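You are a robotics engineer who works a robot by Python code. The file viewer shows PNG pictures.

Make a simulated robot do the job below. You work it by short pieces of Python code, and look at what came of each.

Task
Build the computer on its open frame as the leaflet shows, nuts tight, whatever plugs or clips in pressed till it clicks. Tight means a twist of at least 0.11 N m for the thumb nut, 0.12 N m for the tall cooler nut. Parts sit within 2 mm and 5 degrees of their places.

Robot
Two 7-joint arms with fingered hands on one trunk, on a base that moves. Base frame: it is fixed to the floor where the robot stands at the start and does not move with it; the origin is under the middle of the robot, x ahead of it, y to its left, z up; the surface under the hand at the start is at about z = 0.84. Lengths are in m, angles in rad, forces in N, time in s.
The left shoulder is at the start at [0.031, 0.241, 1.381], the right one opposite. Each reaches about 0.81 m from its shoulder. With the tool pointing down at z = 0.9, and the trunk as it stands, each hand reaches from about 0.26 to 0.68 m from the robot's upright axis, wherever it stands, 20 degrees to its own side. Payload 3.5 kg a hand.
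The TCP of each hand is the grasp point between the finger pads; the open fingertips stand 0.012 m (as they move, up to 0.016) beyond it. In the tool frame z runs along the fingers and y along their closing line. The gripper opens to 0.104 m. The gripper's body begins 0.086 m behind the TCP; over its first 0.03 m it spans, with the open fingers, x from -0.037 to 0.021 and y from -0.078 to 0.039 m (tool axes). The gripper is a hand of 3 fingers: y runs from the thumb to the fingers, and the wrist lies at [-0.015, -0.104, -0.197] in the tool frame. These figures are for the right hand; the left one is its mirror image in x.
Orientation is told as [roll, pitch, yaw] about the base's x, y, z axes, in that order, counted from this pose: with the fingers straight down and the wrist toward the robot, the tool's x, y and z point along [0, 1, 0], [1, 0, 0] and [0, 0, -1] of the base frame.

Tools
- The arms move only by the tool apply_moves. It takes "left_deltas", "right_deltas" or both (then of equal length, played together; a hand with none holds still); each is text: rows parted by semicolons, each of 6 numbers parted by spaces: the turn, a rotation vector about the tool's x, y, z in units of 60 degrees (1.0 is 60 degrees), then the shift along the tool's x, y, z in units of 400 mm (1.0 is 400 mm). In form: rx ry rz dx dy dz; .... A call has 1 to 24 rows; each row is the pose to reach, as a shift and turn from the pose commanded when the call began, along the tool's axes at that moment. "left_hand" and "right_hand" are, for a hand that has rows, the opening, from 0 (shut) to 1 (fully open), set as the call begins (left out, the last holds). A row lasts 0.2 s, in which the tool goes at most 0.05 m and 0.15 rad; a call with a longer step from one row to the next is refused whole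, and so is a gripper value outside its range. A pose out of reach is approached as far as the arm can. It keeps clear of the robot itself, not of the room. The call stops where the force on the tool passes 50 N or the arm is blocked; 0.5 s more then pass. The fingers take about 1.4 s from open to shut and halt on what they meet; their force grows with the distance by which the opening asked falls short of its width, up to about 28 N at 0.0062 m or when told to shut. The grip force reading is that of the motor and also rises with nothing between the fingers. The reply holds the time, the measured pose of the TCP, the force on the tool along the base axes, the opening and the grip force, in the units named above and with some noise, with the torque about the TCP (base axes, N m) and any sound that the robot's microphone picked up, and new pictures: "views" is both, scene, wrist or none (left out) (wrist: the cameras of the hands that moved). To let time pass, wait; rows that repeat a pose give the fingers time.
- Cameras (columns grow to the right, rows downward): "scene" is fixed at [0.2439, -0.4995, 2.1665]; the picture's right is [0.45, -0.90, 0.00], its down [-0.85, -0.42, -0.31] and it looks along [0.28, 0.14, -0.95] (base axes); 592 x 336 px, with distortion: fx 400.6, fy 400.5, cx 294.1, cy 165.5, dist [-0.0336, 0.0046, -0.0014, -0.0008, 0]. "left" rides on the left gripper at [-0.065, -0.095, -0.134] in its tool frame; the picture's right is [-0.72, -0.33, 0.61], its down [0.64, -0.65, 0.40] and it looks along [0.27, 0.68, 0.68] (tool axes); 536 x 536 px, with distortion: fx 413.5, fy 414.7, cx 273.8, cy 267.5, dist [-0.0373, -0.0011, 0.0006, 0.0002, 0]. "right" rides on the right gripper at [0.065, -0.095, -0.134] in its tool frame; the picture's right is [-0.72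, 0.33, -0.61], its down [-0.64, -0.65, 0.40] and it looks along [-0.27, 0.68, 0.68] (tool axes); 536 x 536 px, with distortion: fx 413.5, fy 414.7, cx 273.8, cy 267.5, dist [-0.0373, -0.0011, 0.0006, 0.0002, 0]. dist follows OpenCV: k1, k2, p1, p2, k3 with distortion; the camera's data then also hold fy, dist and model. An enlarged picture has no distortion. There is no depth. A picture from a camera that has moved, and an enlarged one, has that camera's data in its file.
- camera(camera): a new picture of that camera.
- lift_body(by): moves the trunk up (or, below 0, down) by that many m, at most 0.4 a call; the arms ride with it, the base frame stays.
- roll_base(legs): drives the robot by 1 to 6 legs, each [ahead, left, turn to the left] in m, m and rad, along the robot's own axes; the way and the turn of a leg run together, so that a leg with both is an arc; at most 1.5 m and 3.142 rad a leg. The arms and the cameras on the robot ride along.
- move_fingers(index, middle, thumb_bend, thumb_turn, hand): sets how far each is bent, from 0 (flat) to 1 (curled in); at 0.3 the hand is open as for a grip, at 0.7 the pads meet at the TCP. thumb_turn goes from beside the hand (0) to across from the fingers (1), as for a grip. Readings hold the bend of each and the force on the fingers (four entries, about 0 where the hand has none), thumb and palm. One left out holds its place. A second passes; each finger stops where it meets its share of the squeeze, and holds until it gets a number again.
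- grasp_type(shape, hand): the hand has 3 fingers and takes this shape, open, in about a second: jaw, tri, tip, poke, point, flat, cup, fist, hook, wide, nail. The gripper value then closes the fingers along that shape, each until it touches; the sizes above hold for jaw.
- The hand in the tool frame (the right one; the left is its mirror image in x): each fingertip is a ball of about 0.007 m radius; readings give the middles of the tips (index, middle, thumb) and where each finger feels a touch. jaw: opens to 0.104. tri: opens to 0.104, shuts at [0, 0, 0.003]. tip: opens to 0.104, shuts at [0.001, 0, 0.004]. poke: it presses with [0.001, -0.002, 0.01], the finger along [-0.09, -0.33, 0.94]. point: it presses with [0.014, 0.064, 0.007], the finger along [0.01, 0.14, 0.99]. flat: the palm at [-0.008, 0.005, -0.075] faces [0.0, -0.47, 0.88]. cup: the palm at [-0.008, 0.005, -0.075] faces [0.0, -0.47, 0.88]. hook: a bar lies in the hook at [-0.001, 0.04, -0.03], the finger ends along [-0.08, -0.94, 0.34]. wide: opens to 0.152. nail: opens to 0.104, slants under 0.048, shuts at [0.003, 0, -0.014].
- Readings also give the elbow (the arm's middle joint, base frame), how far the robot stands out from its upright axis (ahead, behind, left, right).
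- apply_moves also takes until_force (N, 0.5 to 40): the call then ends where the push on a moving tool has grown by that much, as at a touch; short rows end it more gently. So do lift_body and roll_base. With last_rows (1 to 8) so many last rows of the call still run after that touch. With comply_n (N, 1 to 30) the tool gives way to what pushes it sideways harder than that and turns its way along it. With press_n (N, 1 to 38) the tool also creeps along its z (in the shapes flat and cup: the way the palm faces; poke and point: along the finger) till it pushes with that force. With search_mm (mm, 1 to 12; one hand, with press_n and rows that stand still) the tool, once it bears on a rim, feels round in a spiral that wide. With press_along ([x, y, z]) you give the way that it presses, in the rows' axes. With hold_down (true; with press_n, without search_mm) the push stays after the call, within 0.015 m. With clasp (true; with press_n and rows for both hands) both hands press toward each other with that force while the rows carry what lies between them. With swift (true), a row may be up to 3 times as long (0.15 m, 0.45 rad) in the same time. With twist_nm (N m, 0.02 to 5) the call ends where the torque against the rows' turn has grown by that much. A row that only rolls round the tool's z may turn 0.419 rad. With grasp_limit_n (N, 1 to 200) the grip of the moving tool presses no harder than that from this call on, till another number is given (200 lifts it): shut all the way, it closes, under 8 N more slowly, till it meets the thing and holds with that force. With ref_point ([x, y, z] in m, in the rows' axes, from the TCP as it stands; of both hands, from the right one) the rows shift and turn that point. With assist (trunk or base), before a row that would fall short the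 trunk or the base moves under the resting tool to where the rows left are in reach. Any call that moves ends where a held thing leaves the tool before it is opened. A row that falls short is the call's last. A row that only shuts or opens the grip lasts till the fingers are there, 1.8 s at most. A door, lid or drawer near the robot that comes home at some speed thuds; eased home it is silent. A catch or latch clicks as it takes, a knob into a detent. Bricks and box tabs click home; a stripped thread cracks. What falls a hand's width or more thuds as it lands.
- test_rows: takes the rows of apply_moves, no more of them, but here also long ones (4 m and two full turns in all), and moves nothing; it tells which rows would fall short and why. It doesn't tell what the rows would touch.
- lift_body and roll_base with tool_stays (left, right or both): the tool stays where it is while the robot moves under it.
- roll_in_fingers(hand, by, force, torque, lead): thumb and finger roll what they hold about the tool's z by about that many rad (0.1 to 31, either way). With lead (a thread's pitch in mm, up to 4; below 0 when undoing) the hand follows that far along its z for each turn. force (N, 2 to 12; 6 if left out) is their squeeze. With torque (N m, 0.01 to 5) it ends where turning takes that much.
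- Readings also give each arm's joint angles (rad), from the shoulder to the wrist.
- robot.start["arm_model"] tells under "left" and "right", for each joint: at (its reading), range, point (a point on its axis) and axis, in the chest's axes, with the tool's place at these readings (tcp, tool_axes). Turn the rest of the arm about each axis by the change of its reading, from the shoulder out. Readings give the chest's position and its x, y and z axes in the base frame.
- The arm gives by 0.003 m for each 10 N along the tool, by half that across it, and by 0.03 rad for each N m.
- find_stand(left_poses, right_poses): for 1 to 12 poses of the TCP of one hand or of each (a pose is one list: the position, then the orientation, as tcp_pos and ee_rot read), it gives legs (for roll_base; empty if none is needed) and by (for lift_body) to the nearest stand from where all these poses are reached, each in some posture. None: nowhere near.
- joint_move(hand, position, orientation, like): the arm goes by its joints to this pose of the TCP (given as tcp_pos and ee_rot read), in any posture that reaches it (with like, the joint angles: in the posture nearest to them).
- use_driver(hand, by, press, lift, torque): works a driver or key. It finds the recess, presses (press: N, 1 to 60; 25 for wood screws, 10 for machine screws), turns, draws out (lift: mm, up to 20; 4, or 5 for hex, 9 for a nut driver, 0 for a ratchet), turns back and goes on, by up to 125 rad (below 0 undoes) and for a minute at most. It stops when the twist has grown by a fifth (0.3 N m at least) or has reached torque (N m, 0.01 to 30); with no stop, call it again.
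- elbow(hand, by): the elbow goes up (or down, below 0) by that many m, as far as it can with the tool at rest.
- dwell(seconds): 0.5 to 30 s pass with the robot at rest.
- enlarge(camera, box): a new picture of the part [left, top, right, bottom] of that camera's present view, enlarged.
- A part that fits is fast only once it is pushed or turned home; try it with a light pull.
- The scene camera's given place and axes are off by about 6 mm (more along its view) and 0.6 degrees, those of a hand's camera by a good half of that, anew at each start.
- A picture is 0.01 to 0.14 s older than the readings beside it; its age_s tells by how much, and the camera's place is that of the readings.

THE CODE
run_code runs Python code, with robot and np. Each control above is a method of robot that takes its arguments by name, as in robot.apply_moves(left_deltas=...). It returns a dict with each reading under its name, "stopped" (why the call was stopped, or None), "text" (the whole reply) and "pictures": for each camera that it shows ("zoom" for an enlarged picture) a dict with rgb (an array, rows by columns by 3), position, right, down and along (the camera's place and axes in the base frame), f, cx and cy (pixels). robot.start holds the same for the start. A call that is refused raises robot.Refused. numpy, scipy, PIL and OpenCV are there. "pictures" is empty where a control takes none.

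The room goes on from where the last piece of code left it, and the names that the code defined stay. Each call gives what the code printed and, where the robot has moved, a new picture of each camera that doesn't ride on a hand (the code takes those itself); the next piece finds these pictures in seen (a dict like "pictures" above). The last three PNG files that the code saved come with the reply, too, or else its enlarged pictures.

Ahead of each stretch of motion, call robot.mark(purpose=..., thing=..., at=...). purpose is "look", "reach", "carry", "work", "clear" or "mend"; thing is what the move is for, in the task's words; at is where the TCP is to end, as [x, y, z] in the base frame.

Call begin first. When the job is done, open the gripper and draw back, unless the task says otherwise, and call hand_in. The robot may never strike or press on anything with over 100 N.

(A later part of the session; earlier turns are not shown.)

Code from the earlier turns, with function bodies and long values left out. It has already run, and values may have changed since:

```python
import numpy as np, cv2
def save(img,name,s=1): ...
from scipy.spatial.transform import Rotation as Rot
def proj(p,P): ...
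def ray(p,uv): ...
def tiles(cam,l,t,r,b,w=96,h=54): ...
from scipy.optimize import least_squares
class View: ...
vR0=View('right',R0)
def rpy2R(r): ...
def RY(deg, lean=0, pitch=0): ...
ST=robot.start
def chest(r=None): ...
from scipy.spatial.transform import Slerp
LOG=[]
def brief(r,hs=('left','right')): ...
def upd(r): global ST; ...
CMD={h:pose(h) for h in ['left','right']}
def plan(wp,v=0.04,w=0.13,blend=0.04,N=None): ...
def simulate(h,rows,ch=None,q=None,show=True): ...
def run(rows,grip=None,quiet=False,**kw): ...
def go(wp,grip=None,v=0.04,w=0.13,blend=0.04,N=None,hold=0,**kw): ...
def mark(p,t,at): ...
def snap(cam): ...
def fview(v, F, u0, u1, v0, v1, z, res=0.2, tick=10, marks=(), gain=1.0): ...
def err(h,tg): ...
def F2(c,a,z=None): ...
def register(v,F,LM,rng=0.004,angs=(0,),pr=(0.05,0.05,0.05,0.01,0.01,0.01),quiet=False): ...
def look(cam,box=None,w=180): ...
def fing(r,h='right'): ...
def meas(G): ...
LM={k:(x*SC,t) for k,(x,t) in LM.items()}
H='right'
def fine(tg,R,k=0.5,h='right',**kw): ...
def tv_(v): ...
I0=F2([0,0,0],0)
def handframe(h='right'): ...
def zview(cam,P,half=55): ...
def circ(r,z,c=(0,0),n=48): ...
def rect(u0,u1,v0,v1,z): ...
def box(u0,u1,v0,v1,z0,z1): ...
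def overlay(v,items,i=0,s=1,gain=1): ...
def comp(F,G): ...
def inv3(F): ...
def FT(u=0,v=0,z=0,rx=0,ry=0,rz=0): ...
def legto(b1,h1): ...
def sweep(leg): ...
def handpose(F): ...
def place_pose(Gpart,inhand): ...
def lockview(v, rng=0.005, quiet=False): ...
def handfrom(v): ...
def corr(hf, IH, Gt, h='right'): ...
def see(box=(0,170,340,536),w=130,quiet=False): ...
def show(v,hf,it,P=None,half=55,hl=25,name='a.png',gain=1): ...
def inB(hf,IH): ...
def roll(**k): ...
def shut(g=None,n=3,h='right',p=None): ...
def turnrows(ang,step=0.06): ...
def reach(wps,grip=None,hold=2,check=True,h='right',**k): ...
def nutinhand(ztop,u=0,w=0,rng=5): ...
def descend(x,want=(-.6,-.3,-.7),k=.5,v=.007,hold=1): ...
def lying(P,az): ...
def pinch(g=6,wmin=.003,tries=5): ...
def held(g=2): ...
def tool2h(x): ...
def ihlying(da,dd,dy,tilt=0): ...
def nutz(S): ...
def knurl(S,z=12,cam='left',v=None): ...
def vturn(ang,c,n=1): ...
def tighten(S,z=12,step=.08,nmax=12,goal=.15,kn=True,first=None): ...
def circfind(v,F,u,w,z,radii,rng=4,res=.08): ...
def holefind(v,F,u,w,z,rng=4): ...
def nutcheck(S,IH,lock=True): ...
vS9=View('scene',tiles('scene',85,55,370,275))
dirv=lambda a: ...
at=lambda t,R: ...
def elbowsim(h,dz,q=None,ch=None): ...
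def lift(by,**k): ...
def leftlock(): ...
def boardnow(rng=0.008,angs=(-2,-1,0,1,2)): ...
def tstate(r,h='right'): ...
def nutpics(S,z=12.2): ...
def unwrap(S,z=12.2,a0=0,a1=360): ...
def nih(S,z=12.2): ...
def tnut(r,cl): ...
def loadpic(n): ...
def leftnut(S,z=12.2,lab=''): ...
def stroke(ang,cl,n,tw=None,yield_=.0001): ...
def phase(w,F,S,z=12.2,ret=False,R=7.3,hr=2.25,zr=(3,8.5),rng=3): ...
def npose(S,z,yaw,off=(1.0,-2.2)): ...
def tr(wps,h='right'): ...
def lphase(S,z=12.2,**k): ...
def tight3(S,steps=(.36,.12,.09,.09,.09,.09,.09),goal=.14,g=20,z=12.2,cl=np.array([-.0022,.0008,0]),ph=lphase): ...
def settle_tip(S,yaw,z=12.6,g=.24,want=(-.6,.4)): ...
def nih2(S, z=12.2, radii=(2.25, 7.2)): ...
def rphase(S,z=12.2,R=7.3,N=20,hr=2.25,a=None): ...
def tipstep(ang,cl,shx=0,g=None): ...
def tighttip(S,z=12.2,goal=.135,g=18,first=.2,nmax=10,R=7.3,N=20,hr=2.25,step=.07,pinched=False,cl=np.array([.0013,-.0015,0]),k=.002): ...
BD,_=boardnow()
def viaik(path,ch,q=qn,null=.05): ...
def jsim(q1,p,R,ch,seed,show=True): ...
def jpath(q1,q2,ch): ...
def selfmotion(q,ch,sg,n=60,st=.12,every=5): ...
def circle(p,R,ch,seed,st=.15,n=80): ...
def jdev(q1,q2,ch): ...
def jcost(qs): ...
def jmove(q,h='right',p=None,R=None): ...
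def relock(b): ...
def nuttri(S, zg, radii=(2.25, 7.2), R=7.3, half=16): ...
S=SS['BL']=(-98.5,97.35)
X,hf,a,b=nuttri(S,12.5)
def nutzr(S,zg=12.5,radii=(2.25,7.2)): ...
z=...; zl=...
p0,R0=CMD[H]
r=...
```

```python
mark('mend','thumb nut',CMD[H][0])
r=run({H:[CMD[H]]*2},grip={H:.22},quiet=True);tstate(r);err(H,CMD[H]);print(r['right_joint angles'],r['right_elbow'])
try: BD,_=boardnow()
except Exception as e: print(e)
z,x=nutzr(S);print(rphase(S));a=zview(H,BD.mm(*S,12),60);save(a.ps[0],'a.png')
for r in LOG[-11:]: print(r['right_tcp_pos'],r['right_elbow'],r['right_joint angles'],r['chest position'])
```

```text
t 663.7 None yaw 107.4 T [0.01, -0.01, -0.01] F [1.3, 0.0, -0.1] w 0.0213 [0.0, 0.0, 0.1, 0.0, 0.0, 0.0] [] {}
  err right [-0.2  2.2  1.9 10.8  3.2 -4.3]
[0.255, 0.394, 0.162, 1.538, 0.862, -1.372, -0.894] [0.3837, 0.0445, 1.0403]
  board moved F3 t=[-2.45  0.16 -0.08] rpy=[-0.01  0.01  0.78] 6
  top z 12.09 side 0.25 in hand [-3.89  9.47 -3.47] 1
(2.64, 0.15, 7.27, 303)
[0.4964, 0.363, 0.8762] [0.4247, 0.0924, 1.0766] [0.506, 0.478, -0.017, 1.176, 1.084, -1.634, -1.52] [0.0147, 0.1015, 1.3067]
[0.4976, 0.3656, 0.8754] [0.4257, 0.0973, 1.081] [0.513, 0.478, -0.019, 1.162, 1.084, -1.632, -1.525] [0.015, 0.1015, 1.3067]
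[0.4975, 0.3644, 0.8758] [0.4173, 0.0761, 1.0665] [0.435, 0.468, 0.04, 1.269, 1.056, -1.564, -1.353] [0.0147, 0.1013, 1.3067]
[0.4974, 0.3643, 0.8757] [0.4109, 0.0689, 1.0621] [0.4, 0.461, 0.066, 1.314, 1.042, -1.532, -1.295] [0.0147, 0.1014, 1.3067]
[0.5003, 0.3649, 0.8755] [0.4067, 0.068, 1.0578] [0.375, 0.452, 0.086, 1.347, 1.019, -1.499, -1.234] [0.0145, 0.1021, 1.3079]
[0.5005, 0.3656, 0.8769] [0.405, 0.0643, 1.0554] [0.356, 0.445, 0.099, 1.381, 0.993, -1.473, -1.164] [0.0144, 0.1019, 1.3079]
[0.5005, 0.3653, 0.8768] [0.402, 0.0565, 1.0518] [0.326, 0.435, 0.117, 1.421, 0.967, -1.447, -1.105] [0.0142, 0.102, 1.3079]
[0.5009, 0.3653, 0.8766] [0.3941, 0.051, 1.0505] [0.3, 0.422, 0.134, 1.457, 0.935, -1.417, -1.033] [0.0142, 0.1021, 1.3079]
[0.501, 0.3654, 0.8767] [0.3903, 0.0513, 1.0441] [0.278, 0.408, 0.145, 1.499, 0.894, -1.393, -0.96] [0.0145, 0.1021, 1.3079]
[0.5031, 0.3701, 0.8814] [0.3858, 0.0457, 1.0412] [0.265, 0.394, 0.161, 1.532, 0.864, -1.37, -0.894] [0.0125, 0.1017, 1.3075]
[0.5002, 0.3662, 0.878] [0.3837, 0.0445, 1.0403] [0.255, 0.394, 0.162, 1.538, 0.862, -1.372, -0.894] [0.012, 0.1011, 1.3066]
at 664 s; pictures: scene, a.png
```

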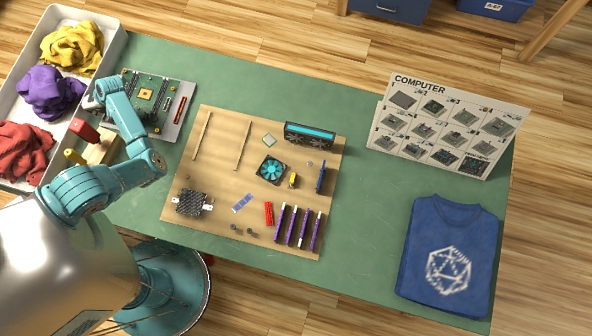

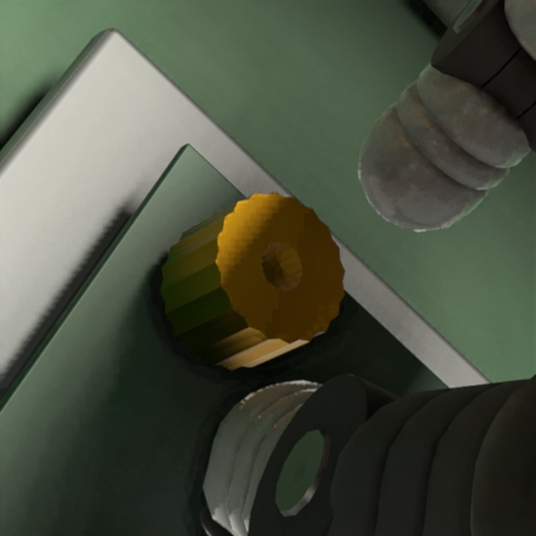

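```python
hf,x,a=nutinhand(BD.t[2]+.0122+(-.0005),-3.9,9.5,rng=3);Pn=hf(*(x/1e3));print(Pn,BD.mm(*S,12.2))
tg=place_pose(F2(Pn,147),FT(-.8,.3,-1.0));p0,R0=CMD[H];mark('reach','thumb nut',tg[0])
Rm=Slerp([0,1],Rot.from_matrix([R0,tg[1]]))(.3).as_matrix()
r=go({H:[(tg[0]+[0,0,.001],Rm),tg]},v=.005,w=.11,hold=1,blend=.003);err(H,tg)
z,x=nutzr(S);a=zview(H,BD.mm(*S,12),60);save(a.ps[0],'a.png')
```

```text
nut in hand -3.66 9.42 z -3.67 score 0.87
[0.4924 0.3605 0.875 ] [0.492  0.3603 0.8755]
t 665.8 stopped None {}
  right [0.4896 0.3608 0.8768] [  0.2  -0.2 147. ] F [0.0, -0.1, -0.1] T [-0.01, 0.02, -0.03] w 0.0213 g 0.1 el [0.4278, 0.0875, 1.0798]
  err right [-1.8 -0.4  0.7 -1.9  4.5 -2. ]
  top z 12.20 side 0.04 in hand [-2.51 -1.26 -0.91] 1
at 666 s; pictures: scene, a.png
```

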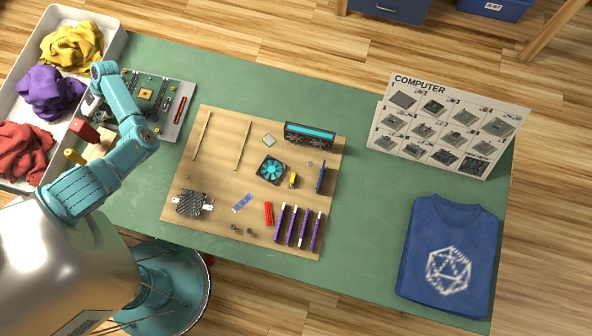

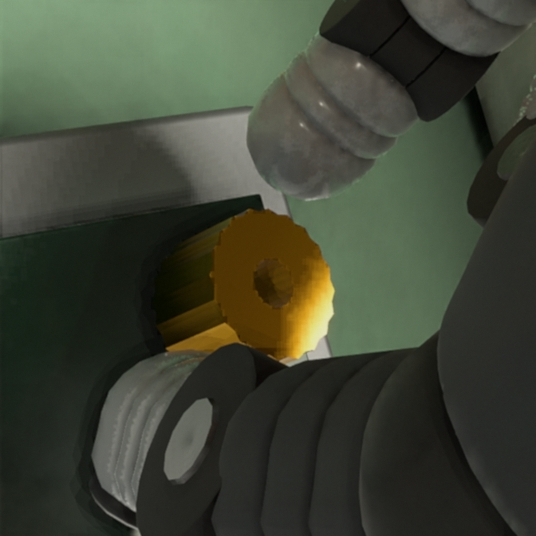

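```python
def nutv(z,radii=(2.25,7.1),g=(-1,1)):
    hf=handframe();a=zview(H,hf(0,0,z/1e3),40);u,w,s=circfind(tv_(a),I0,g[0],g[1],z,radii,4);return u,w,s
def tighttip(S,z=12.2,zh=-1,goal=.135,first=.15,nmax=10,R=7.3,N=20,hr=2.25,step=.07,k=.002,ymin=-180,v0=1.0):
    ph=lambda:rphase(S,z,R,N,hr);per=360/N;last=ph()[0];hist=[];tot=0;Ft=np.zeros(3);now=0;u,w,s=nutv(zh,(hr,R-.2));print('   start %.1f %.1f'%(u,w))
    for i in range(nmax):
        ang=first if i==0 else step;cl=np.array([w,u,0])/1e3;c=CMD[H][0]+CMD[H][1]@np.array([v0/1e3,u/1e3,0])
        sx=np.clip((w-v0)*.5,-.9,.9)/1e3 if abs(w-v0)>.8 else (np.clip(Ft[0]*.0001,-.0005,.0005) if abs(Ft[0])>4 else 0)
        sh=np.array([sx,np.clip(Ft[1]*.00012,-.0006,.0006) if abs(Ft[1])>3 else 0,0])
        r=run({H:[(p+R_@sh,R_) for p,R_ in vturn(ang,c,max(1,int(round(ang/.06))))]},quiet=True);tstate(r);u,w,s=nutv(zh,(hr,R-.2))
        t=tnut(r,np.array([w,u,0])/1e3);Ft=rpy2R(r['right_ee_rot']).T@r['right_wrist_force'];q=ph();d=(last-q[0]+3)%per-3;last=q[0];tot+=d;hist.append((tot,t,d))
        print('     on nut %.3f'%t,'Ftool',np.round(Ft,1),'at %.1f %.1f turned %.1f total %.1f'%(u,w,d,tot),q)
        h=np.array(hist);hh=h[h[:,2]>1.8][-5:];hh=hh if len(hh)>=2 else h[-2:];now=np.mean(hh[:,1]+k*(tot-hh[:,0]));tt=r.get('right_touch') or [None]*3
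        if (len(h)>1 and now>=goal) or np.hypot(*Ft[:2])>7.5 or not held() or r['stopped'] or np.degrees(r['right_ee_rot'][2])<ymin: break
        if abs(w-v0)>2.4 or (tt[0] is not None and tt[2] is not None and tt[2][0]-tt[0][0]>.003): print('off centre');break
    print('  estimate %.3f'%now);return hist
c=CMD[H][0];r=run({H:[(p+[.001,.0002,0],R_) for p,R_ in vturn(.07,c,2)]},quiet=True);z,x=nutzr(S)
if abs(x[1]-.6)<.7 and abs(x[0]+.8)<1.5:
    mark('work','thumb nut',CMD[H][0]);r,ok=pinch(18);hist=tighttip(S,zh=x[2],ymin=108)
a=zview(H,BD.mm(*S,12),50);save(a.ps[0],'a.png')
```

```text
top z 12.41 side 0.09 in hand [-1.37 -0.52 -1.64] 1
at 667 s; pictures: scene, a.png
```

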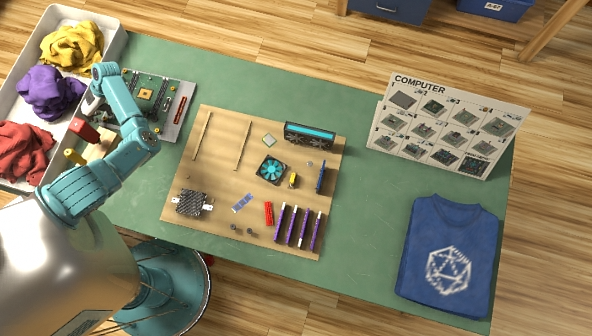

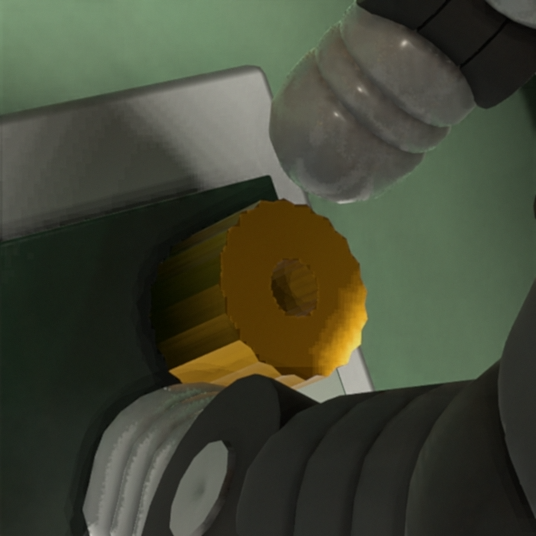

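```python
mark('work','thumb nut',CMD[H][0]);p0,R0=CMD[H]
r=run({H:[(p0+R0@[-.0006,-.0002,.0002],R0)]},grip={H:0},grasp_limit_n=18,quiet=True);tstate(r)
if not held(11): r,ok=pinch(18)
hist=tighttip(S,zh=-1.3,ymin=108,first=.18)
a=zview(H,BD.mm(*S,12),50);save(a.ps[0],'a.png')
```

```text
t 667.9 None yaw 143.0 T [0.02, 0.02, -0.04] F [0.3, 1.9, 0.1] w 0.0063 [16.9, 0.0, 0.0, 0.1, 16.5, 0.1] [[1.7, 5.8, 5.6], None, [1.3, -8.3, 2.4]] {}
   start -1.2 1.3
  t 668.9 None yaw 132.8 T [0.01, 0.02, 0.03] F [-1.8, 0.0, 1.4] w 0.0058 [19.7, 0.0, 0.0, 0.0, 17.8, 0.1] [[0.3, 6.0, 3.4], None, [-1.0, -8.1, 2.1]] {}
     on nut 0.032 Ftool [ 1.3  1.2 -1.4] at -1.6 0.1 turned 1.8 total 1.8 (2.33, 0.13, 7.06, 135)
  t 669.5 None yaw 128.5 T [0.05, 0.01, 0.02] F [-1.9, 0.7, -0.1] w 0.0064 [18.6, 0.1, 0.0, 0.1, 17.1, 0.0] [[3.6, 6.7, 4.5], None, [0.2, -8.6, 3.1]] {}
     on nut 0.024 Ftool [1.1 1.7 0.1] at -1.6 1.2 turned 0.6 total 2.4 (1.7, 0.14, 7.23, 182)
  t 670.1 None yaw 124.9 T [0.0, 0.02, 0.06] F [-3.3, 0.7, -0.1] w 0.0065 [19.8, 0.0, 0.0, 0.1, 16.7, 0.1] [[2.3, 6.2, 4.5], None, [0.9, -7.7, 2.8]] {}
     on nut 0.067 Ftool [2.3 2.5 0.1] at -1.5 1.6 turned 0.1 total 2.5 (1.59, 0.14, 7.28, 182)
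  t 670.9 None yaw 120.8 T [0.0, 0.03, 0.11] F [-2.6, 1.3, 0.0] w 0.0061 [20.3, 0.1, 0.0, 0.0, 17.3, 0.0] [[2.1, 6.2, 4.2], None, [0.8, -7.9, 2.4]] {}
     on nut 0.116 Ftool [1.6 2.4 0. ] at -1.3 1.6 turned 6.1 total 8.6 (-4.48, 0.12, 7.1, 136)
  t 671.6 None yaw 116.8 T [0.05, 0.03, 0.1] F [-1.0, 0.3, -0.9] w 0.0078 [19.8, 0.1, 0.0, 0.1, 19.1, 0.0] [[1.8, 6.4, 4.0], None, [2.1, -8.2, 3.4]] {}
     on nut 0.102 Ftool [0.8 0.7 0.9] at -1.4 1.7 turned 3.5 total 12.1 (-8.01, 0.14, 7.13, 135)
  t 672.2 None yaw 112.8 T [0.03, 0.02, 0.13] F [0.0, 1.9, 0.2] w 0.0076 [20.1, 0.0, 0.0, 0.0, 17.6, 0.1] [[2.1, 5.7, 4.3], None, [2.5, -8.2, 3.1]] {}
     on nut 0.133 Ftool [-0.7  1.8 -0.2] at -1.3 2.1 turned 6.3 total 18.5 (3.64, 0.13, 7.03, 151)
  t 672.6 None yaw 108.9 T [0.04, 0.01, 0.13] F [1.1, 1.8, 0.5] w 0.0076 [19.7, 0.0, 0.0, 0.0, 18.4, 0.0] [[1.0, 6.3, 3.2], None, [3.0, -9.6, 3.1]] {}
     on nut 0.130 Ftool [-1.6  1.3 -0.5] at -1.4 1.8 turned 2.6 total 21.1 (1.03, 0.14, 7.1, 164)
  t 673.3 None yaw 104.7 T [0.03, -0.01, 0.11] F [1.6, 2.2, -0.3] w 0.0072 [19.5, 0.1, 0.0, 0.0, 18.9, 0.0] [[2.8, 5.8, 4.5], None, [3.0, -9.9, 2.8]] {}
     on nut 0.110 Ftool [-2.1  1.7  0.3] at -1.5 1.6 turned 2.8 total 23.9 (-1.77, 0.14, 7.1, 153)
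  estimate 0.132
at 673 s; pictures: scene, a.png
```

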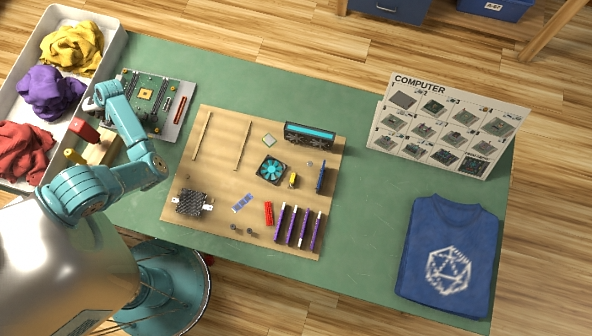

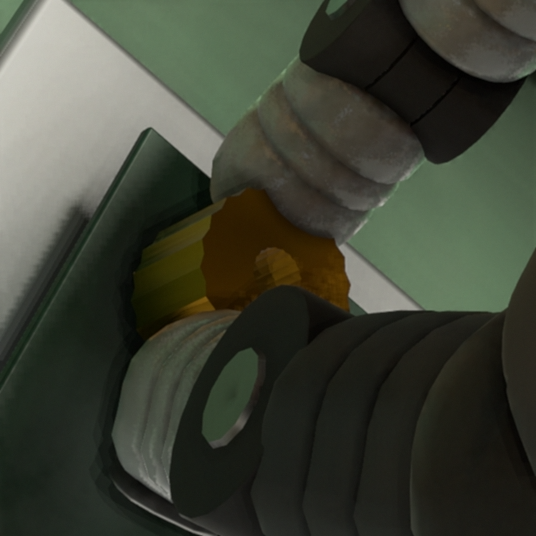

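```python
ps=tiles('scene',366,72,532,182,w=60,h=34)
q=np.array([[381,73],[531,107],[486,179],[366,150]],np.float32)
vs=View('scene',snap('scene'));p0=vs.ps[0]
Wd,Hd=1500,900;M=cv2.getPerspectiveTransform(np.array([[0,0],[Wd,0],[Wd,Hd],[0,Hd]],np.float32),q)
uv=cv2.perspectiveTransform(np.stack(np.meshgrid(np.arange(Wd),np.arange(Hd)),-1).astype(np.float32),M)
P=p0['position']+ray(p0,uv);out=np.zeros((Hd,Wd,3),np.uint8);bb=np.zeros((Hd,Wd))
for p in ps:
    u_=proj(p,P).astype(np.float32);h,w=p['rgb'].shape[:2];m=np.minimum(np.minimum(u_[...,0],w-1-u_[...,0]),np.minimum(u_[...,1],h-1-u_[...,1]));k=m>bb
    out[k]=cv2.remap(p['rgb'],u_[...,0],u_[...,1],cv2.INTER_CUBIC)[k];bb[k]=m[k]
LEAF=out;save(out,'a.png')
```

```text
at 673 s; pictures: a.png
```

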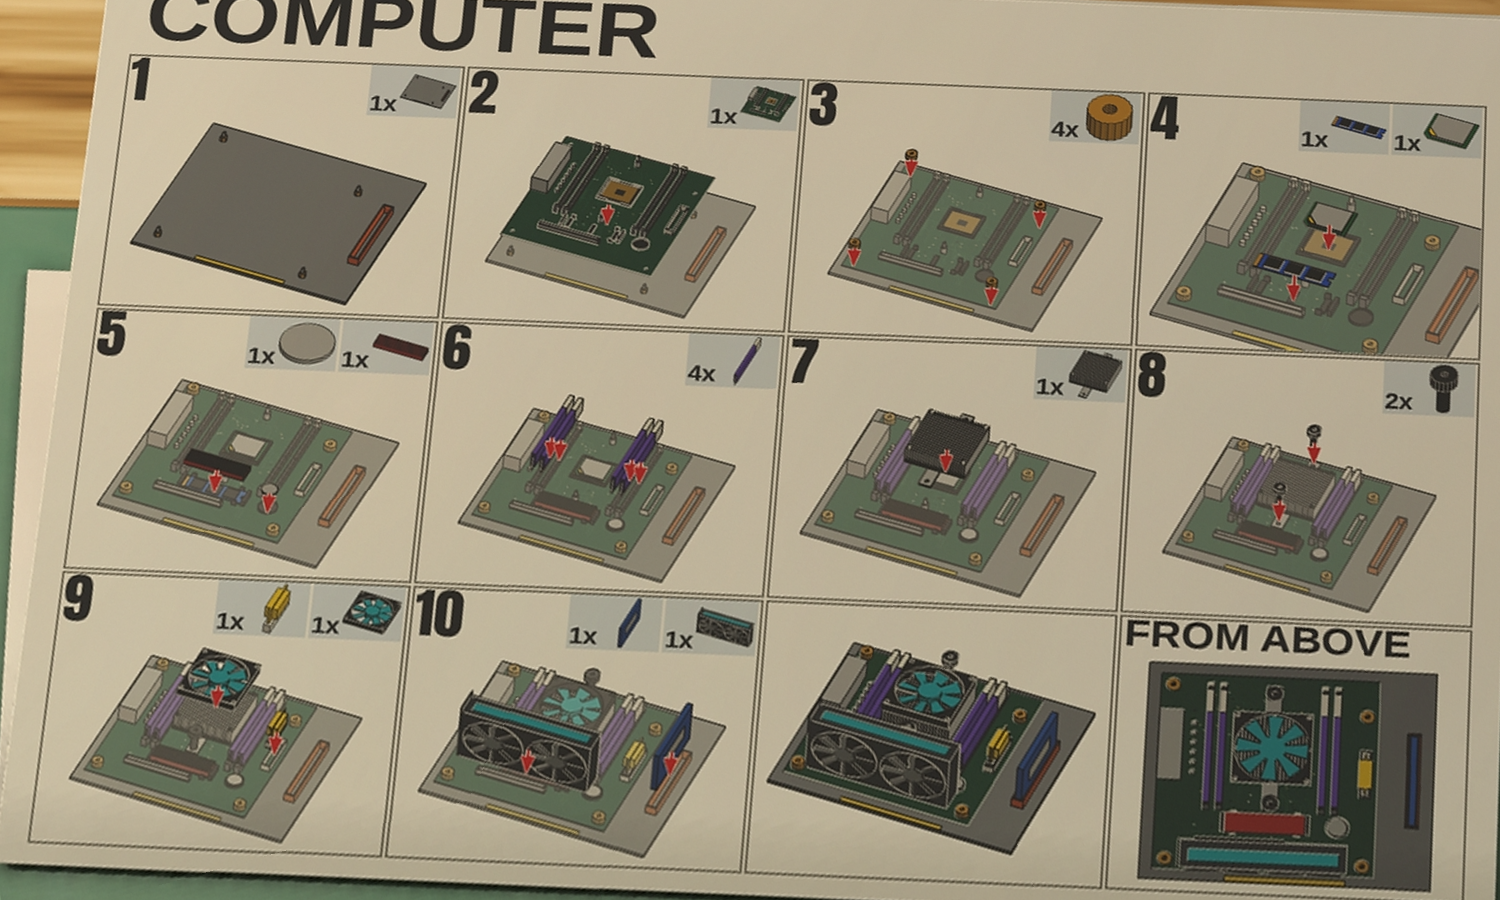

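```python
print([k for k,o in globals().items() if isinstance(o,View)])
BV={}
for k in ('vB1','vB2'):
    G,o=register(globals()[k],BD,LM,.014,(-3,-2,-1,0,1,2,3),pr=(.002,.002,.05,.02,.02,.002));BV[k]=(globals()[k],G);print(G.inv(globals()[k].pose()[0]))
ims=[fview(v_,G,-85,-35,-90,75,3,res=.13,tick=5,gain=1.7) for v_,G in BV.values()];save(np.vstack(ims),'a.png')
```

```text
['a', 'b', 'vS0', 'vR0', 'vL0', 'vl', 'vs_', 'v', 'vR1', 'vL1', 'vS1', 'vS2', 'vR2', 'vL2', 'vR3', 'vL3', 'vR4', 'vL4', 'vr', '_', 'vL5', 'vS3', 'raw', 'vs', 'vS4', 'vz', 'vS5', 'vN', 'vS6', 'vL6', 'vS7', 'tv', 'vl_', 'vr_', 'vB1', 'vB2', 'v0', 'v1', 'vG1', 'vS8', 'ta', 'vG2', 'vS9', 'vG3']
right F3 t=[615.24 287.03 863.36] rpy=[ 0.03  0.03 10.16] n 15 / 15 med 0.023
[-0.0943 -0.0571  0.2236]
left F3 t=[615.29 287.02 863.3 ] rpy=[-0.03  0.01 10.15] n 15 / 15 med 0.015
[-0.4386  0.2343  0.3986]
at 673 s; pictures: a.png
```

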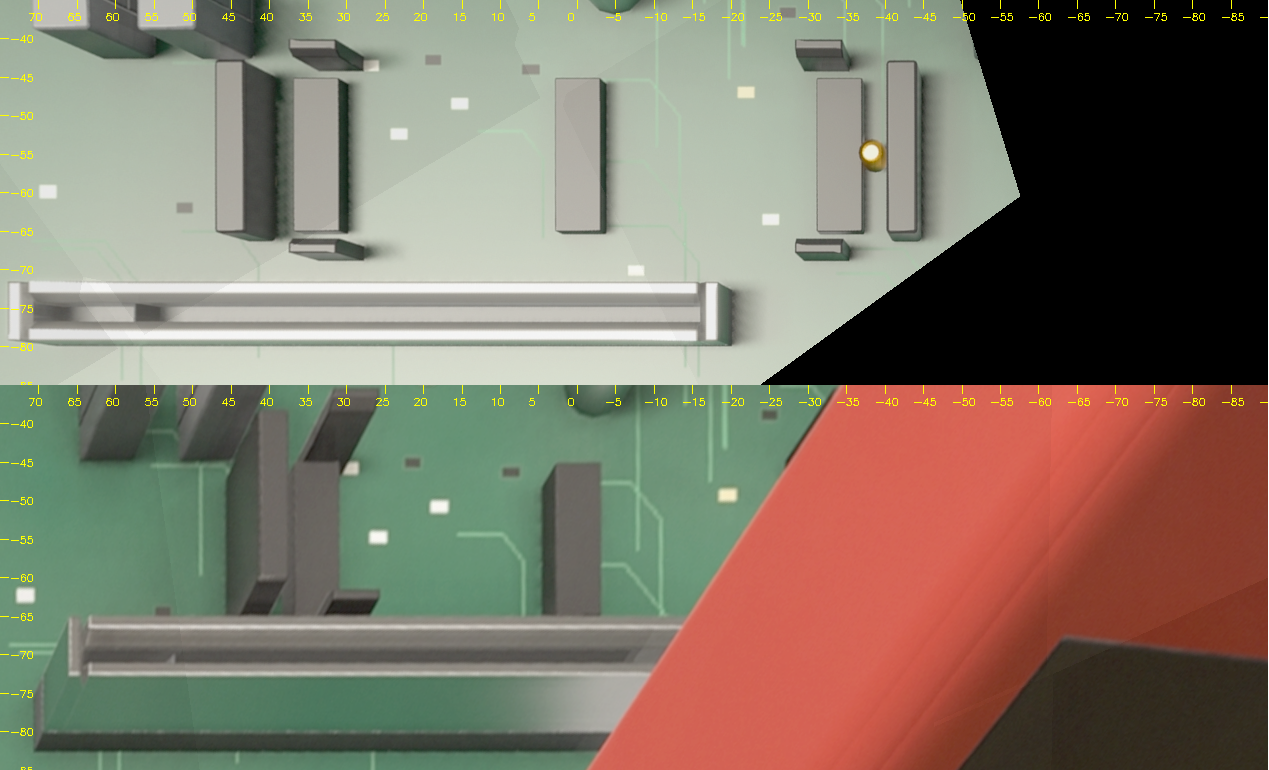

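```python
v1_,G1=BV['vB1'];v2_,G2=BV['vB2']
r1=np.hstack([fview(v1_,G1,-72,-38,24,50,9,res=.08,tick=2,gain=1.7),fview(v1_,G1,-72,-38,-48,-24,9,res=.08,tick=2,gain=1.7),fview(v2_,G2,-72,-38,24,50,9,res=.08,tick=2,gain=2)])
save(r1,'a.png')
save(np.hstack([fview(v1_,G1,0,60,-36,28,3,res=.11,tick=5,gain=1.7),fview(v2_,G2,0,60,-36,28,3,res=.11,tick=5,gain=1.7)]),'b.png')
```

```text
at 673 s; pictures: a.png, b.png
```

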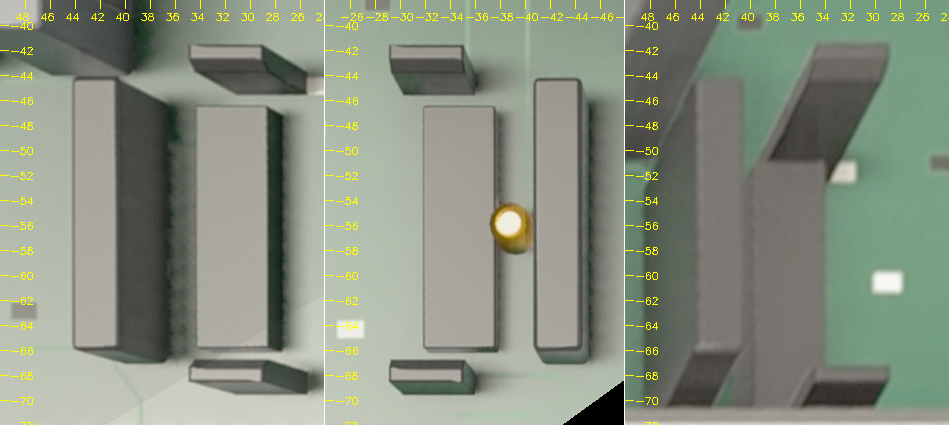

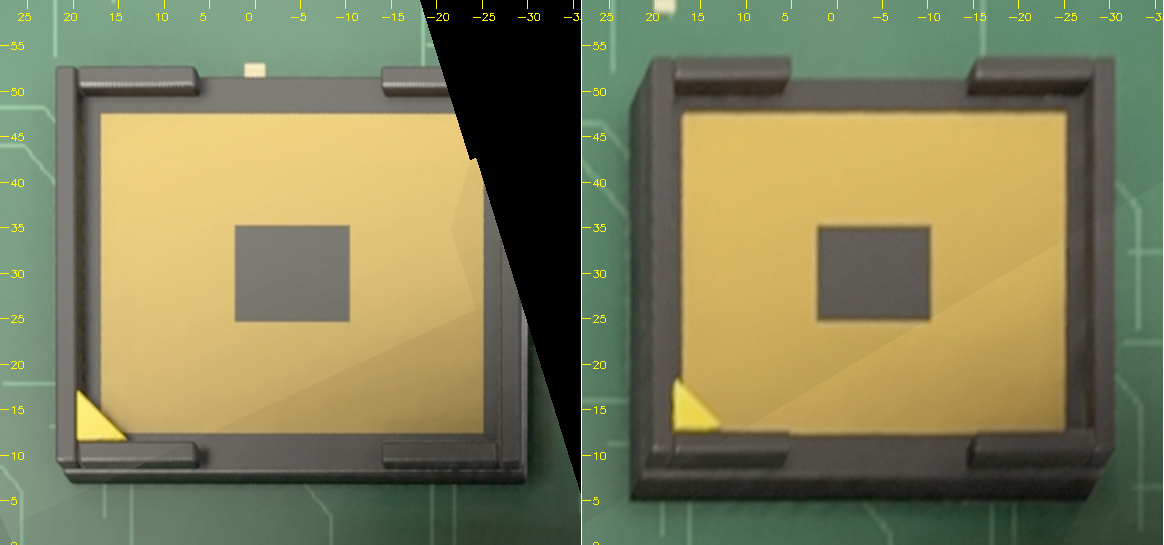

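```python
VS={k:globals()[k] for k in ('vR0','vR1','vN','vG1','vG2','vG3','vS4','vS7','vS9','vL6')}
def bestviews(P,n=4,VS=VS):
    o=[]
    for k,w in VS.items():
        res=0
        for p in w.fixed():
            d=(P-p['position'])@p['along']
            if d<.02: continue
            uv=proj(p,P);h,wd=p['rgb'].shape[:2]
            if 5<uv[0]<wd-5 and 5<uv[1]<h-5: res=max(res,p['f']/d/1e3)
        if res: o.append((round(res,1),k,np.round(w.pose()[0]-P,2).tolist()))
    return sorted(o,reverse=True)[:n]
for nm,P in dict(cpu=[.683,-.193,.85],m2=[.444,-.214,.848],coin=[.6676,-.3573,.8486],sink=[.452,-.31,.855]).items(): print(nm,bestviews(np.array(P),6))
Fc=F2([.683,-.193,.85],-19);ks=[k for _,k,_ in bestviews(Fc.t,4)]
save(np.hstack([fview(VS[k],Fc,-30,30,-32,32,0,res=.19,tick=5,gain=1.3) for k in ks]),'a.png')
Fm2=F2([.444,-.214,.847],70);ks=[k for _,k,_ in bestviews(Fm2.t,3)]
save(np.vstack([fview(VS[k],Fm2,-16,16,-48,48,0,res=.1,tick=5,gain=1.3) for k in ks]),'b.png')
```

```text
cpu [(np.float64(4.2), 'vN', [-0.32, 0.05, 0.19]), (np.float64(3.4), 'vR1', [-0.32, -0.04, 0.39]), (np.float64(3.4), 'vG3', [-0.42, -0.16, 0.24]), (np.float64(3.2), 'vR0', [-0.37, -0.01, 0.39]), (np.float64(3.1), 'vL6', [-0.34, 0.47, 0.41]), (np.float64(1.8), 'vS9', [-0.43, -0.31, 1.31])]
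m2 [(np.float64(5.3), 'vG3', [-0.18, -0.14, 0.24]), (np.float64(5.1), 'vR1', [-0.08, -0.02, 0.39]), (np.float64(4.5), 'vR0', [-0.13, 0.02, 0.39]), (np.float64(3.5), 'vL6', [-0.1, 0.5, 0.41]), (np.float64(1.8), 'vS9', [-0.19, -0.28, 1.31]), (np.float64(1.8), 'vS7', [-0.19, -0.28, 1.31])]
coin [(np.float64(6.9), 'vG2', [-0.11, 0.07, 0.17]), (np.float64(6.1), 'vG1', [0.03, 0.17, 0.17]), (np.float64(3.8), 'vG3', [-0.4, 0.0, 0.24]), (np.float64(3.4), 'vR1', [-0.31, 0.12, 0.39]), (np.float64(3.1), 'vR0', [-0.36, 0.16, 0.39]), (np.float64(2.7), 'vL6', [-0.33, 0.64, 0.41])]
sink [(np.float64(5.7), 'vG3', [-0.19, -0.04, 0.23]), (np.float64(4.8), 'vR1', [-0.09, 0.07, 0.38]), (np.float64(4.3), 'vR0', [-0.14, 0.11, 0.38]), (np.float64(3.1), 'vL6', [-0.11, 0.59, 0.41]), (np.float64(1.9), 'vS9', [-0.2, -0.19, 1.3]), (np.float64(1.9), 'vS7', [-0.2, -0.19, 1.3])]
at 673 s; pictures: a.png, b.png
```

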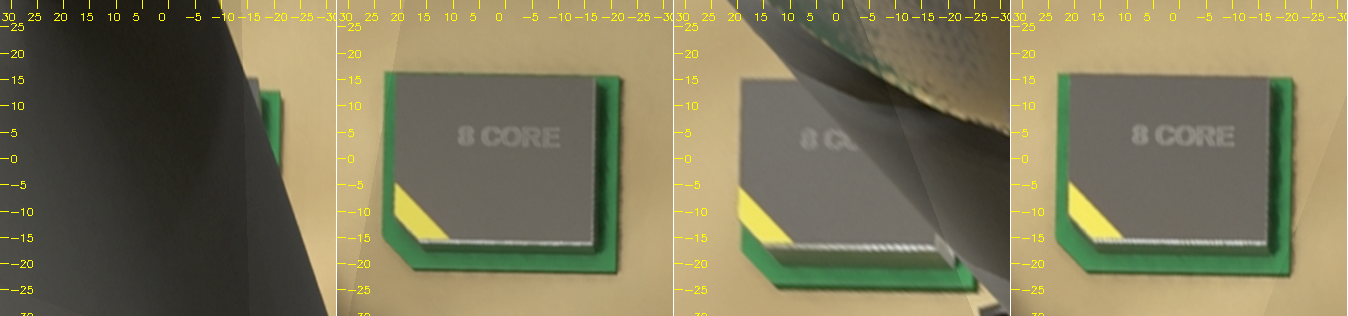

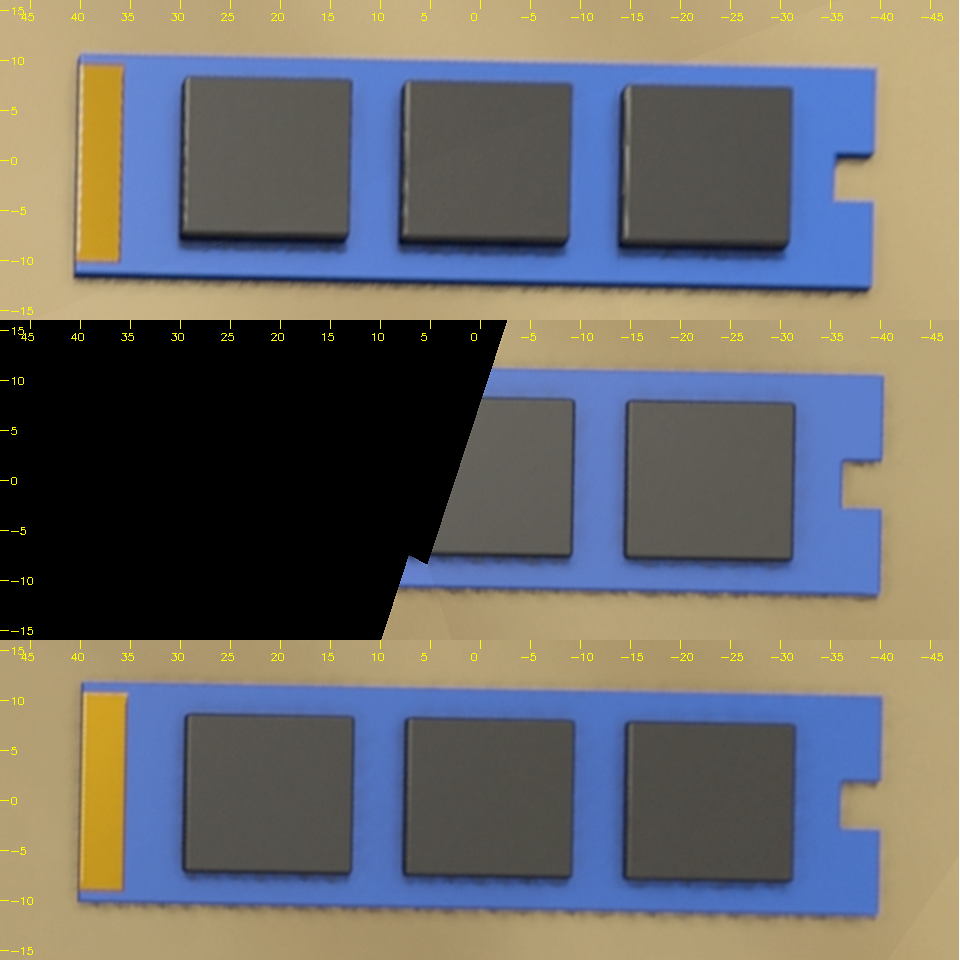

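```python
CP=F2([.6835,-.1925,.8473],-19.5);ch=chest();p0,R0=CMD[H]
w=[(p0+[0,0,.05],RY(108)),(np.array([.60,.2,.95]),RY(75)),(CP.t+[-.01,.03,.10],RY(-10)),(CP.t+[0,0,.06],RY(-19.5))]
tr(w);rows=plan({H:w},.045,.14)[H];q=simulate(H,rows);print(len(rows))
print(viaik([(p0,R0)]+w+[(CP.t-[0,0,.012],RY(-19.5))],ch,np.array(ST['right_joint angles'])))
tr(w+[(CP.t-[0,0,.012],RY(-19.5)),(CP.t+[0,0,.06],RY(-19.5)),(BD.mm(30,-4,60),RY(BD.a)),(BD.mm(30,-4,-10),RY(BD.a))])
print(viaik([(CP.t+[0,0,.06],RY(-19.5)),(BD.mm(30,-4,60),RY(BD.a)),(BD.mm(30,-4,5),RY(BD.a))],ch,q))
```

```text
every row is in reach
right rows 19 err 0.0000 margin 0.51 clear 0.014 red row 0 elbow [ 0.3154 -0.1068  1.0407] q [-0.26  0.32  1.47  1.63  0.28 -1.26  0.14]
19
(np.float64(0.0), 0.51, 0.7, 0.011, 'red', array([-0.31,  0.3 ,  1.35,  1.43,  0.3 , -1.  ,  0.21]), array([ 0.31, -0.11,  1.04]))
every row is in reach
(np.float64(0.0), 0.53, 0.54, 0.045, 'red', array([ 0.28,  0.14,  0.46,  1.58, -0.26, -1.25,  0.46]), array([0.33, 0.08, 1.02]))
at 673 s; pictures: scene
```

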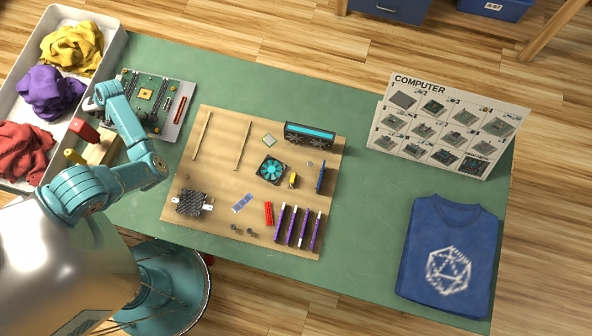

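```python
mark('clear','thumb nut',p0+[0,0,.05])
r=run({H:[CMD[H]]},grip={H:.22},quiet=True);tstate(r);print(rphase(S))
mark('reach','CPU',CP.t)
w[0]=(p0+[.008,0,.05],RY(110))
r=reach(w,hold=0,v=.045,w=.14,blend=.03)
r=upd(robot.grasp_type(shape='nail',hand=H));brief(r,[H]);fing(r)
vC=look(H,(0,100,400,536),130);save(vC.ps[0],'a.png')
save(fview(vC,CP,-30,30,-32,32,0,res=.1,tick=5,gain=1.3,marks=[(0,0,18.75,22.5)]),'b.png')
```

```text
t 674.8 None yaw 104.4 T [0.0, -0.02, -0.04] F [0.2, 0.0, 0.1] w 0.0241 [0.0, 0.0, 0.0, 0.1, 0.1, 0.0] [] {}
(-3.19, 0.14, 7.3, 308)
right rows 19 err 0.0000 margin 0.51 clear 0.019 red row 0 elbow [ 0.3153 -0.1072  1.0409] q [-0.26  0.32  1.47  1.63  0.28 -1.26  0.14]
t 679.0 stopped None {}
  right [ 0.6837 -0.1923  0.905 ] [  0.1   0.5 -19.5] F [-0.5, 0.3, 0.1] T [0.0, -0.04, 0.01] w 0.0241 g 0.1 el [0.3123, -0.1056, 1.0415]
  err right [ 0.2  0.5 -1.5  3.6  8.5 -0.6]
t 679.9 stopped None {}
  right [ 0.6837 -0.1922  0.9052] [ -0.1   0.5 -19.4] F [0.8, -0.2, -0.5] T [0.0, 0.03, -0.02] w 0.0916 g 0.1 el [0.3155, -0.1074, 1.0416]
    [0.32, 0.93, 0.34, 0.97] [[0.0, 0.057, 0.0016], [-0.0093, -0.0034, -0.047], [0.0006, -0.0578, 0.0016]] [0.0, 0.0, 0.0, 0.1, 0.0, 0.0] None
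at 685 s; pictures: scene, a.png, b.png
```

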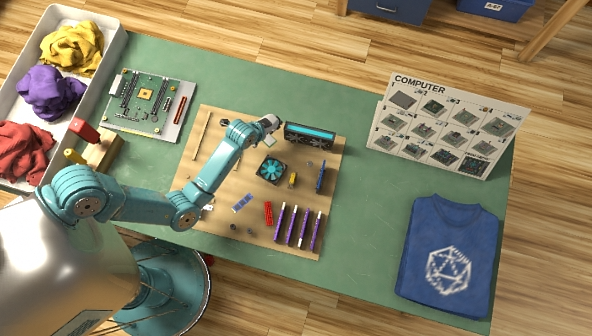

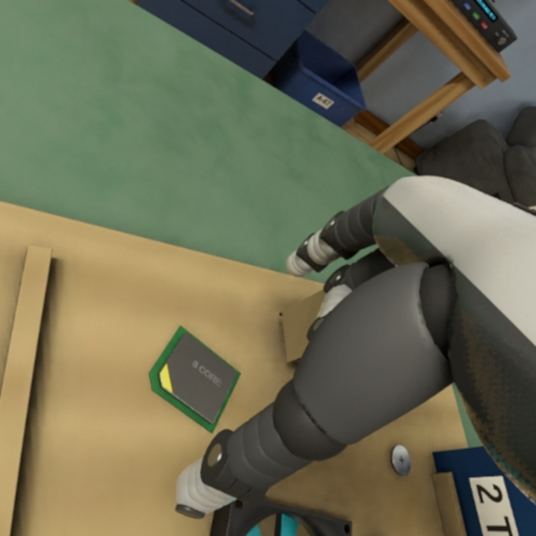

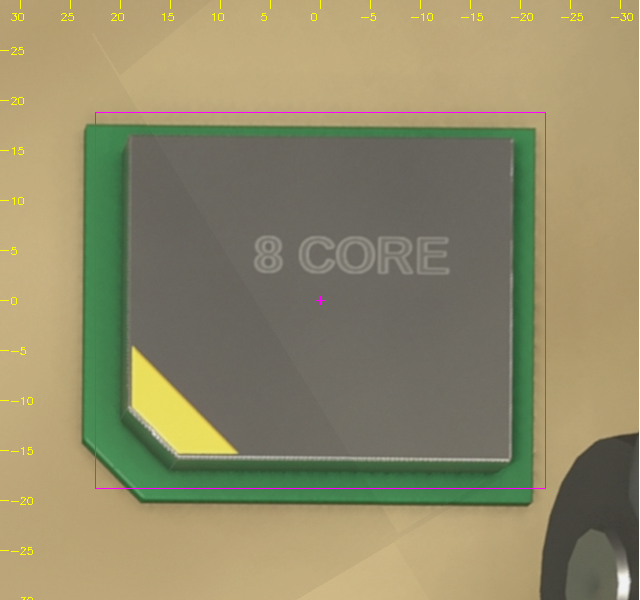

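```python
def edgeobs(w,F,segs,search=2.,step=1.5):
    O=[];ps=w.fixed()
    for L in segs:
        L=np.asarray(L,float)
        for A_,B_ in zip(L[:-1],L[1:]):
            n=max(1,int(np.linalg.norm(B_-A_)/step));t=(B_-A_)/np.linalg.norm(B_-A_)
            for s in (np.arange(n)+.5)/n:
                X=A_+(B_-A_)*s;P=F.mm(*X);bp=None
                for p in ps:
                    dz=(P-p['position'])@p['along']
                    if dz<.02: continue
                    uv=proj(p,P);h,wd=p['rgb'].shape[:2];sc=p['f']/dz/1e3;m=min(uv[0],wd-1-uv[0],uv[1],h-1-uv[1])-search*sc-3
                    if m>0 and (bp is None or sc>bp[0]): bp=(sc,p,uv)
                if bp is None: continue
                sc,p,uv=bp;tt=proj(p,F.mm(*(X+t*.5)))-uv;tt/=np.linalg.norm(tt);nn=np.array([-tt[1],tt[0]])
                k=np.arange(-search*sc,search*sc+.1,.5);g=(uv+k[None,:,None]*nn+np.arange(-3,4)[:,None,None]*tt).astype(np.float32)
                pr=np.log(cv2.remap(p['rgb'],g[...,0],g[...,1],cv2.INTER_LINEAR).astype(np.float32).mean(0)+12)
                pr=cv2.GaussianBlur(pr[:,None,:],(1,0),0,sigmaY=2.)[:,0];gr=np.linalg.norm(np.gradient(pr,axis=0),axis=1)*np.exp(-.5*(k/(search*sc))**2);i=gr[2:-2].argmax()+2
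                if gr[i]<.008: continue
                O.append((X,p,uv+nn*k[i],nn,sc,min(1,gr[i]/.03)))
    return O
def edgefit(views,F,segs,pr=(3,3,.001,.001,.001,3),searches=(2.,.8,.5),step=1.5,quiet=False):
    if not isinstance(views,list): views=[views]
    pr=np.array(pr,float);d=np.zeros(6)
    for sr in searches:
        G=comp(F,FT(*d));O=[o for w in views for o in edgeobs(w,G,segs,sr,step)]
        X=np.array([o[0] for o in O]);UV=np.array([o[2] for o in O]);NN=np.array([o[3] for o in O]);SC=np.array([o[4] for o in O]);Wt=np.array([o[5] for o in O]);ids=np.array([id(o[1]) for o in O]);PP={id(o[1]):o[1] for o in O}
        def e(d):
            P=comp(F,FT(*d))(*(X.T/1e3));uv=np.zeros_like(UV)
            for i,p in PP.items(): uv[ids==i]=proj(p,P[ids==i])
            return ((uv-UV)*NN).sum(1)/SC
        def res(d):
            r_=e(d)/(sr*.15);return np.r_[Wt*r_/(1+r_**2)**.4*.5,d/pr]
        d=least_squares(res,d,x_scale=np.minimum(pr,1)).x
    r_=e(d);G=comp(F,FT(*d))
    if not quiet: print('  fit d',np.round(d,2),'inl %d/%d'%((abs(r_)<.2).sum(),len(r_)),'med %.2f'%np.median(abs(r_)))
    return G
CPUS=[np.array([[18.75,22.5,0],[18.75,-22.5,0],[-18.75,-22.5,0],[-18.75,16.5,0],[-12.75,22.5,0],[18.75,22.5,0]])]
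CP=edgefit(vC,comp(CP,FT(-1.3,1,0)),CPUS);print(CP)
tg=place_pose(CP,FT(-.5,1.5,-21));r=reach([tg],grip=.45,hold=1,v=.012);fing(r)
vC2=look(H,(0,170,340,536),130);hf=handframe();CP2=edgefit(vC2,CP,CPUS);print(comp(inv3(hf),CP2))
a=zview(H,hf(0,0,-.005),100);save(overlay(a,[(CP2,CPUS)],s=1.6,gain=1.3),'a.png')
```

```text
fit d [-0.34  0.26  0.   -0.   -0.   -0.46] inl 77/107 med 0.09
F3 t=[ 682.37 -190.77  847.3 ] rpy=[ -0.    -0.   -19.96]
right rows 5 err 0.0000 margin 0.69 clear 0.038 gpuL row 4 elbow [ 0.3105 -0.098   1.0352] q [-0.23  0.29  1.45  1.54  0.26 -1.14  0.13]
t 688.4 stopped None {}
  right [ 0.6827 -0.193   0.8666] [ -0.1   0.2 -19.8] F [0.2, 0.1, -0.2] T [-0.02, -0.02, 0.01] w 0.0462 g 0.1 el [0.3103, -0.0984, 1.0336]
  err right [ 0.2 -0.2 -1.2  1.1  4.8  1.1]
    [0.61, 0.93, 0.39, 1.0] [[0.0009, 0.03, -0.014], [-0.0093, -0.0034, -0.047], [0.0009, -0.0305, -0.0143]] [0.1, 0.0, 0.0, 0.0, 0.0, 0.0] None
  fit d [ 1.35 -0.    0.   -0.   -0.   -0.13] inl 75/91 med 0.03
F3 t=[  0.65   1.64 -19.79] rpy=[ 0.04 -0.28 -0.19]
at 688 s; pictures: scene, a.png
```

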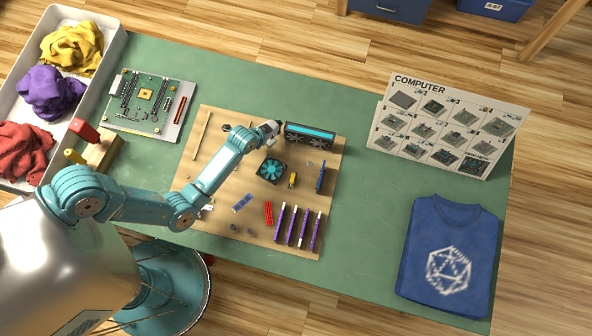

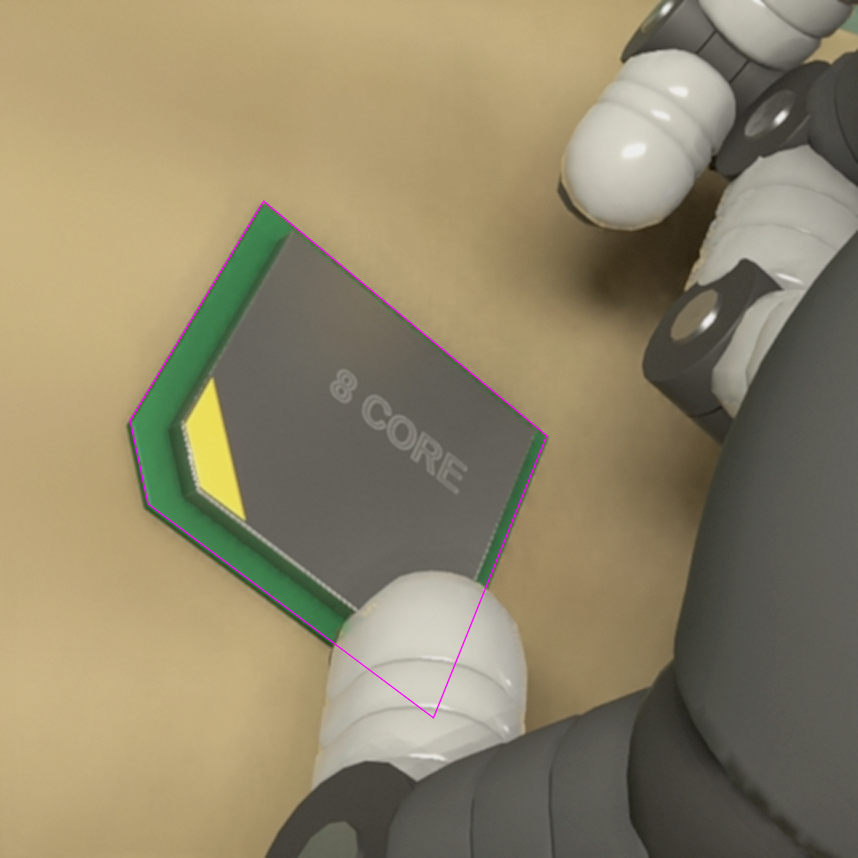

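```python
mk=[(30,0,7),(47,0,10),(-30,0,7),(-47,0,10),(60,0,10),(-60,0,10)]
save(np.hstack([fview(vR0,CP,-90,100,-70,50,15,res=.3,tick=10,marks=mk),fview(vS9,CP,-90,100,-70,50,15,res=.3,tick=10,marks=mk),fview(vC,CP,-90,100,-70,50,15,res=.3,tick=10,marks=mk)]),'a.png')
```

```text
at 688 s; pictures: a.png
```

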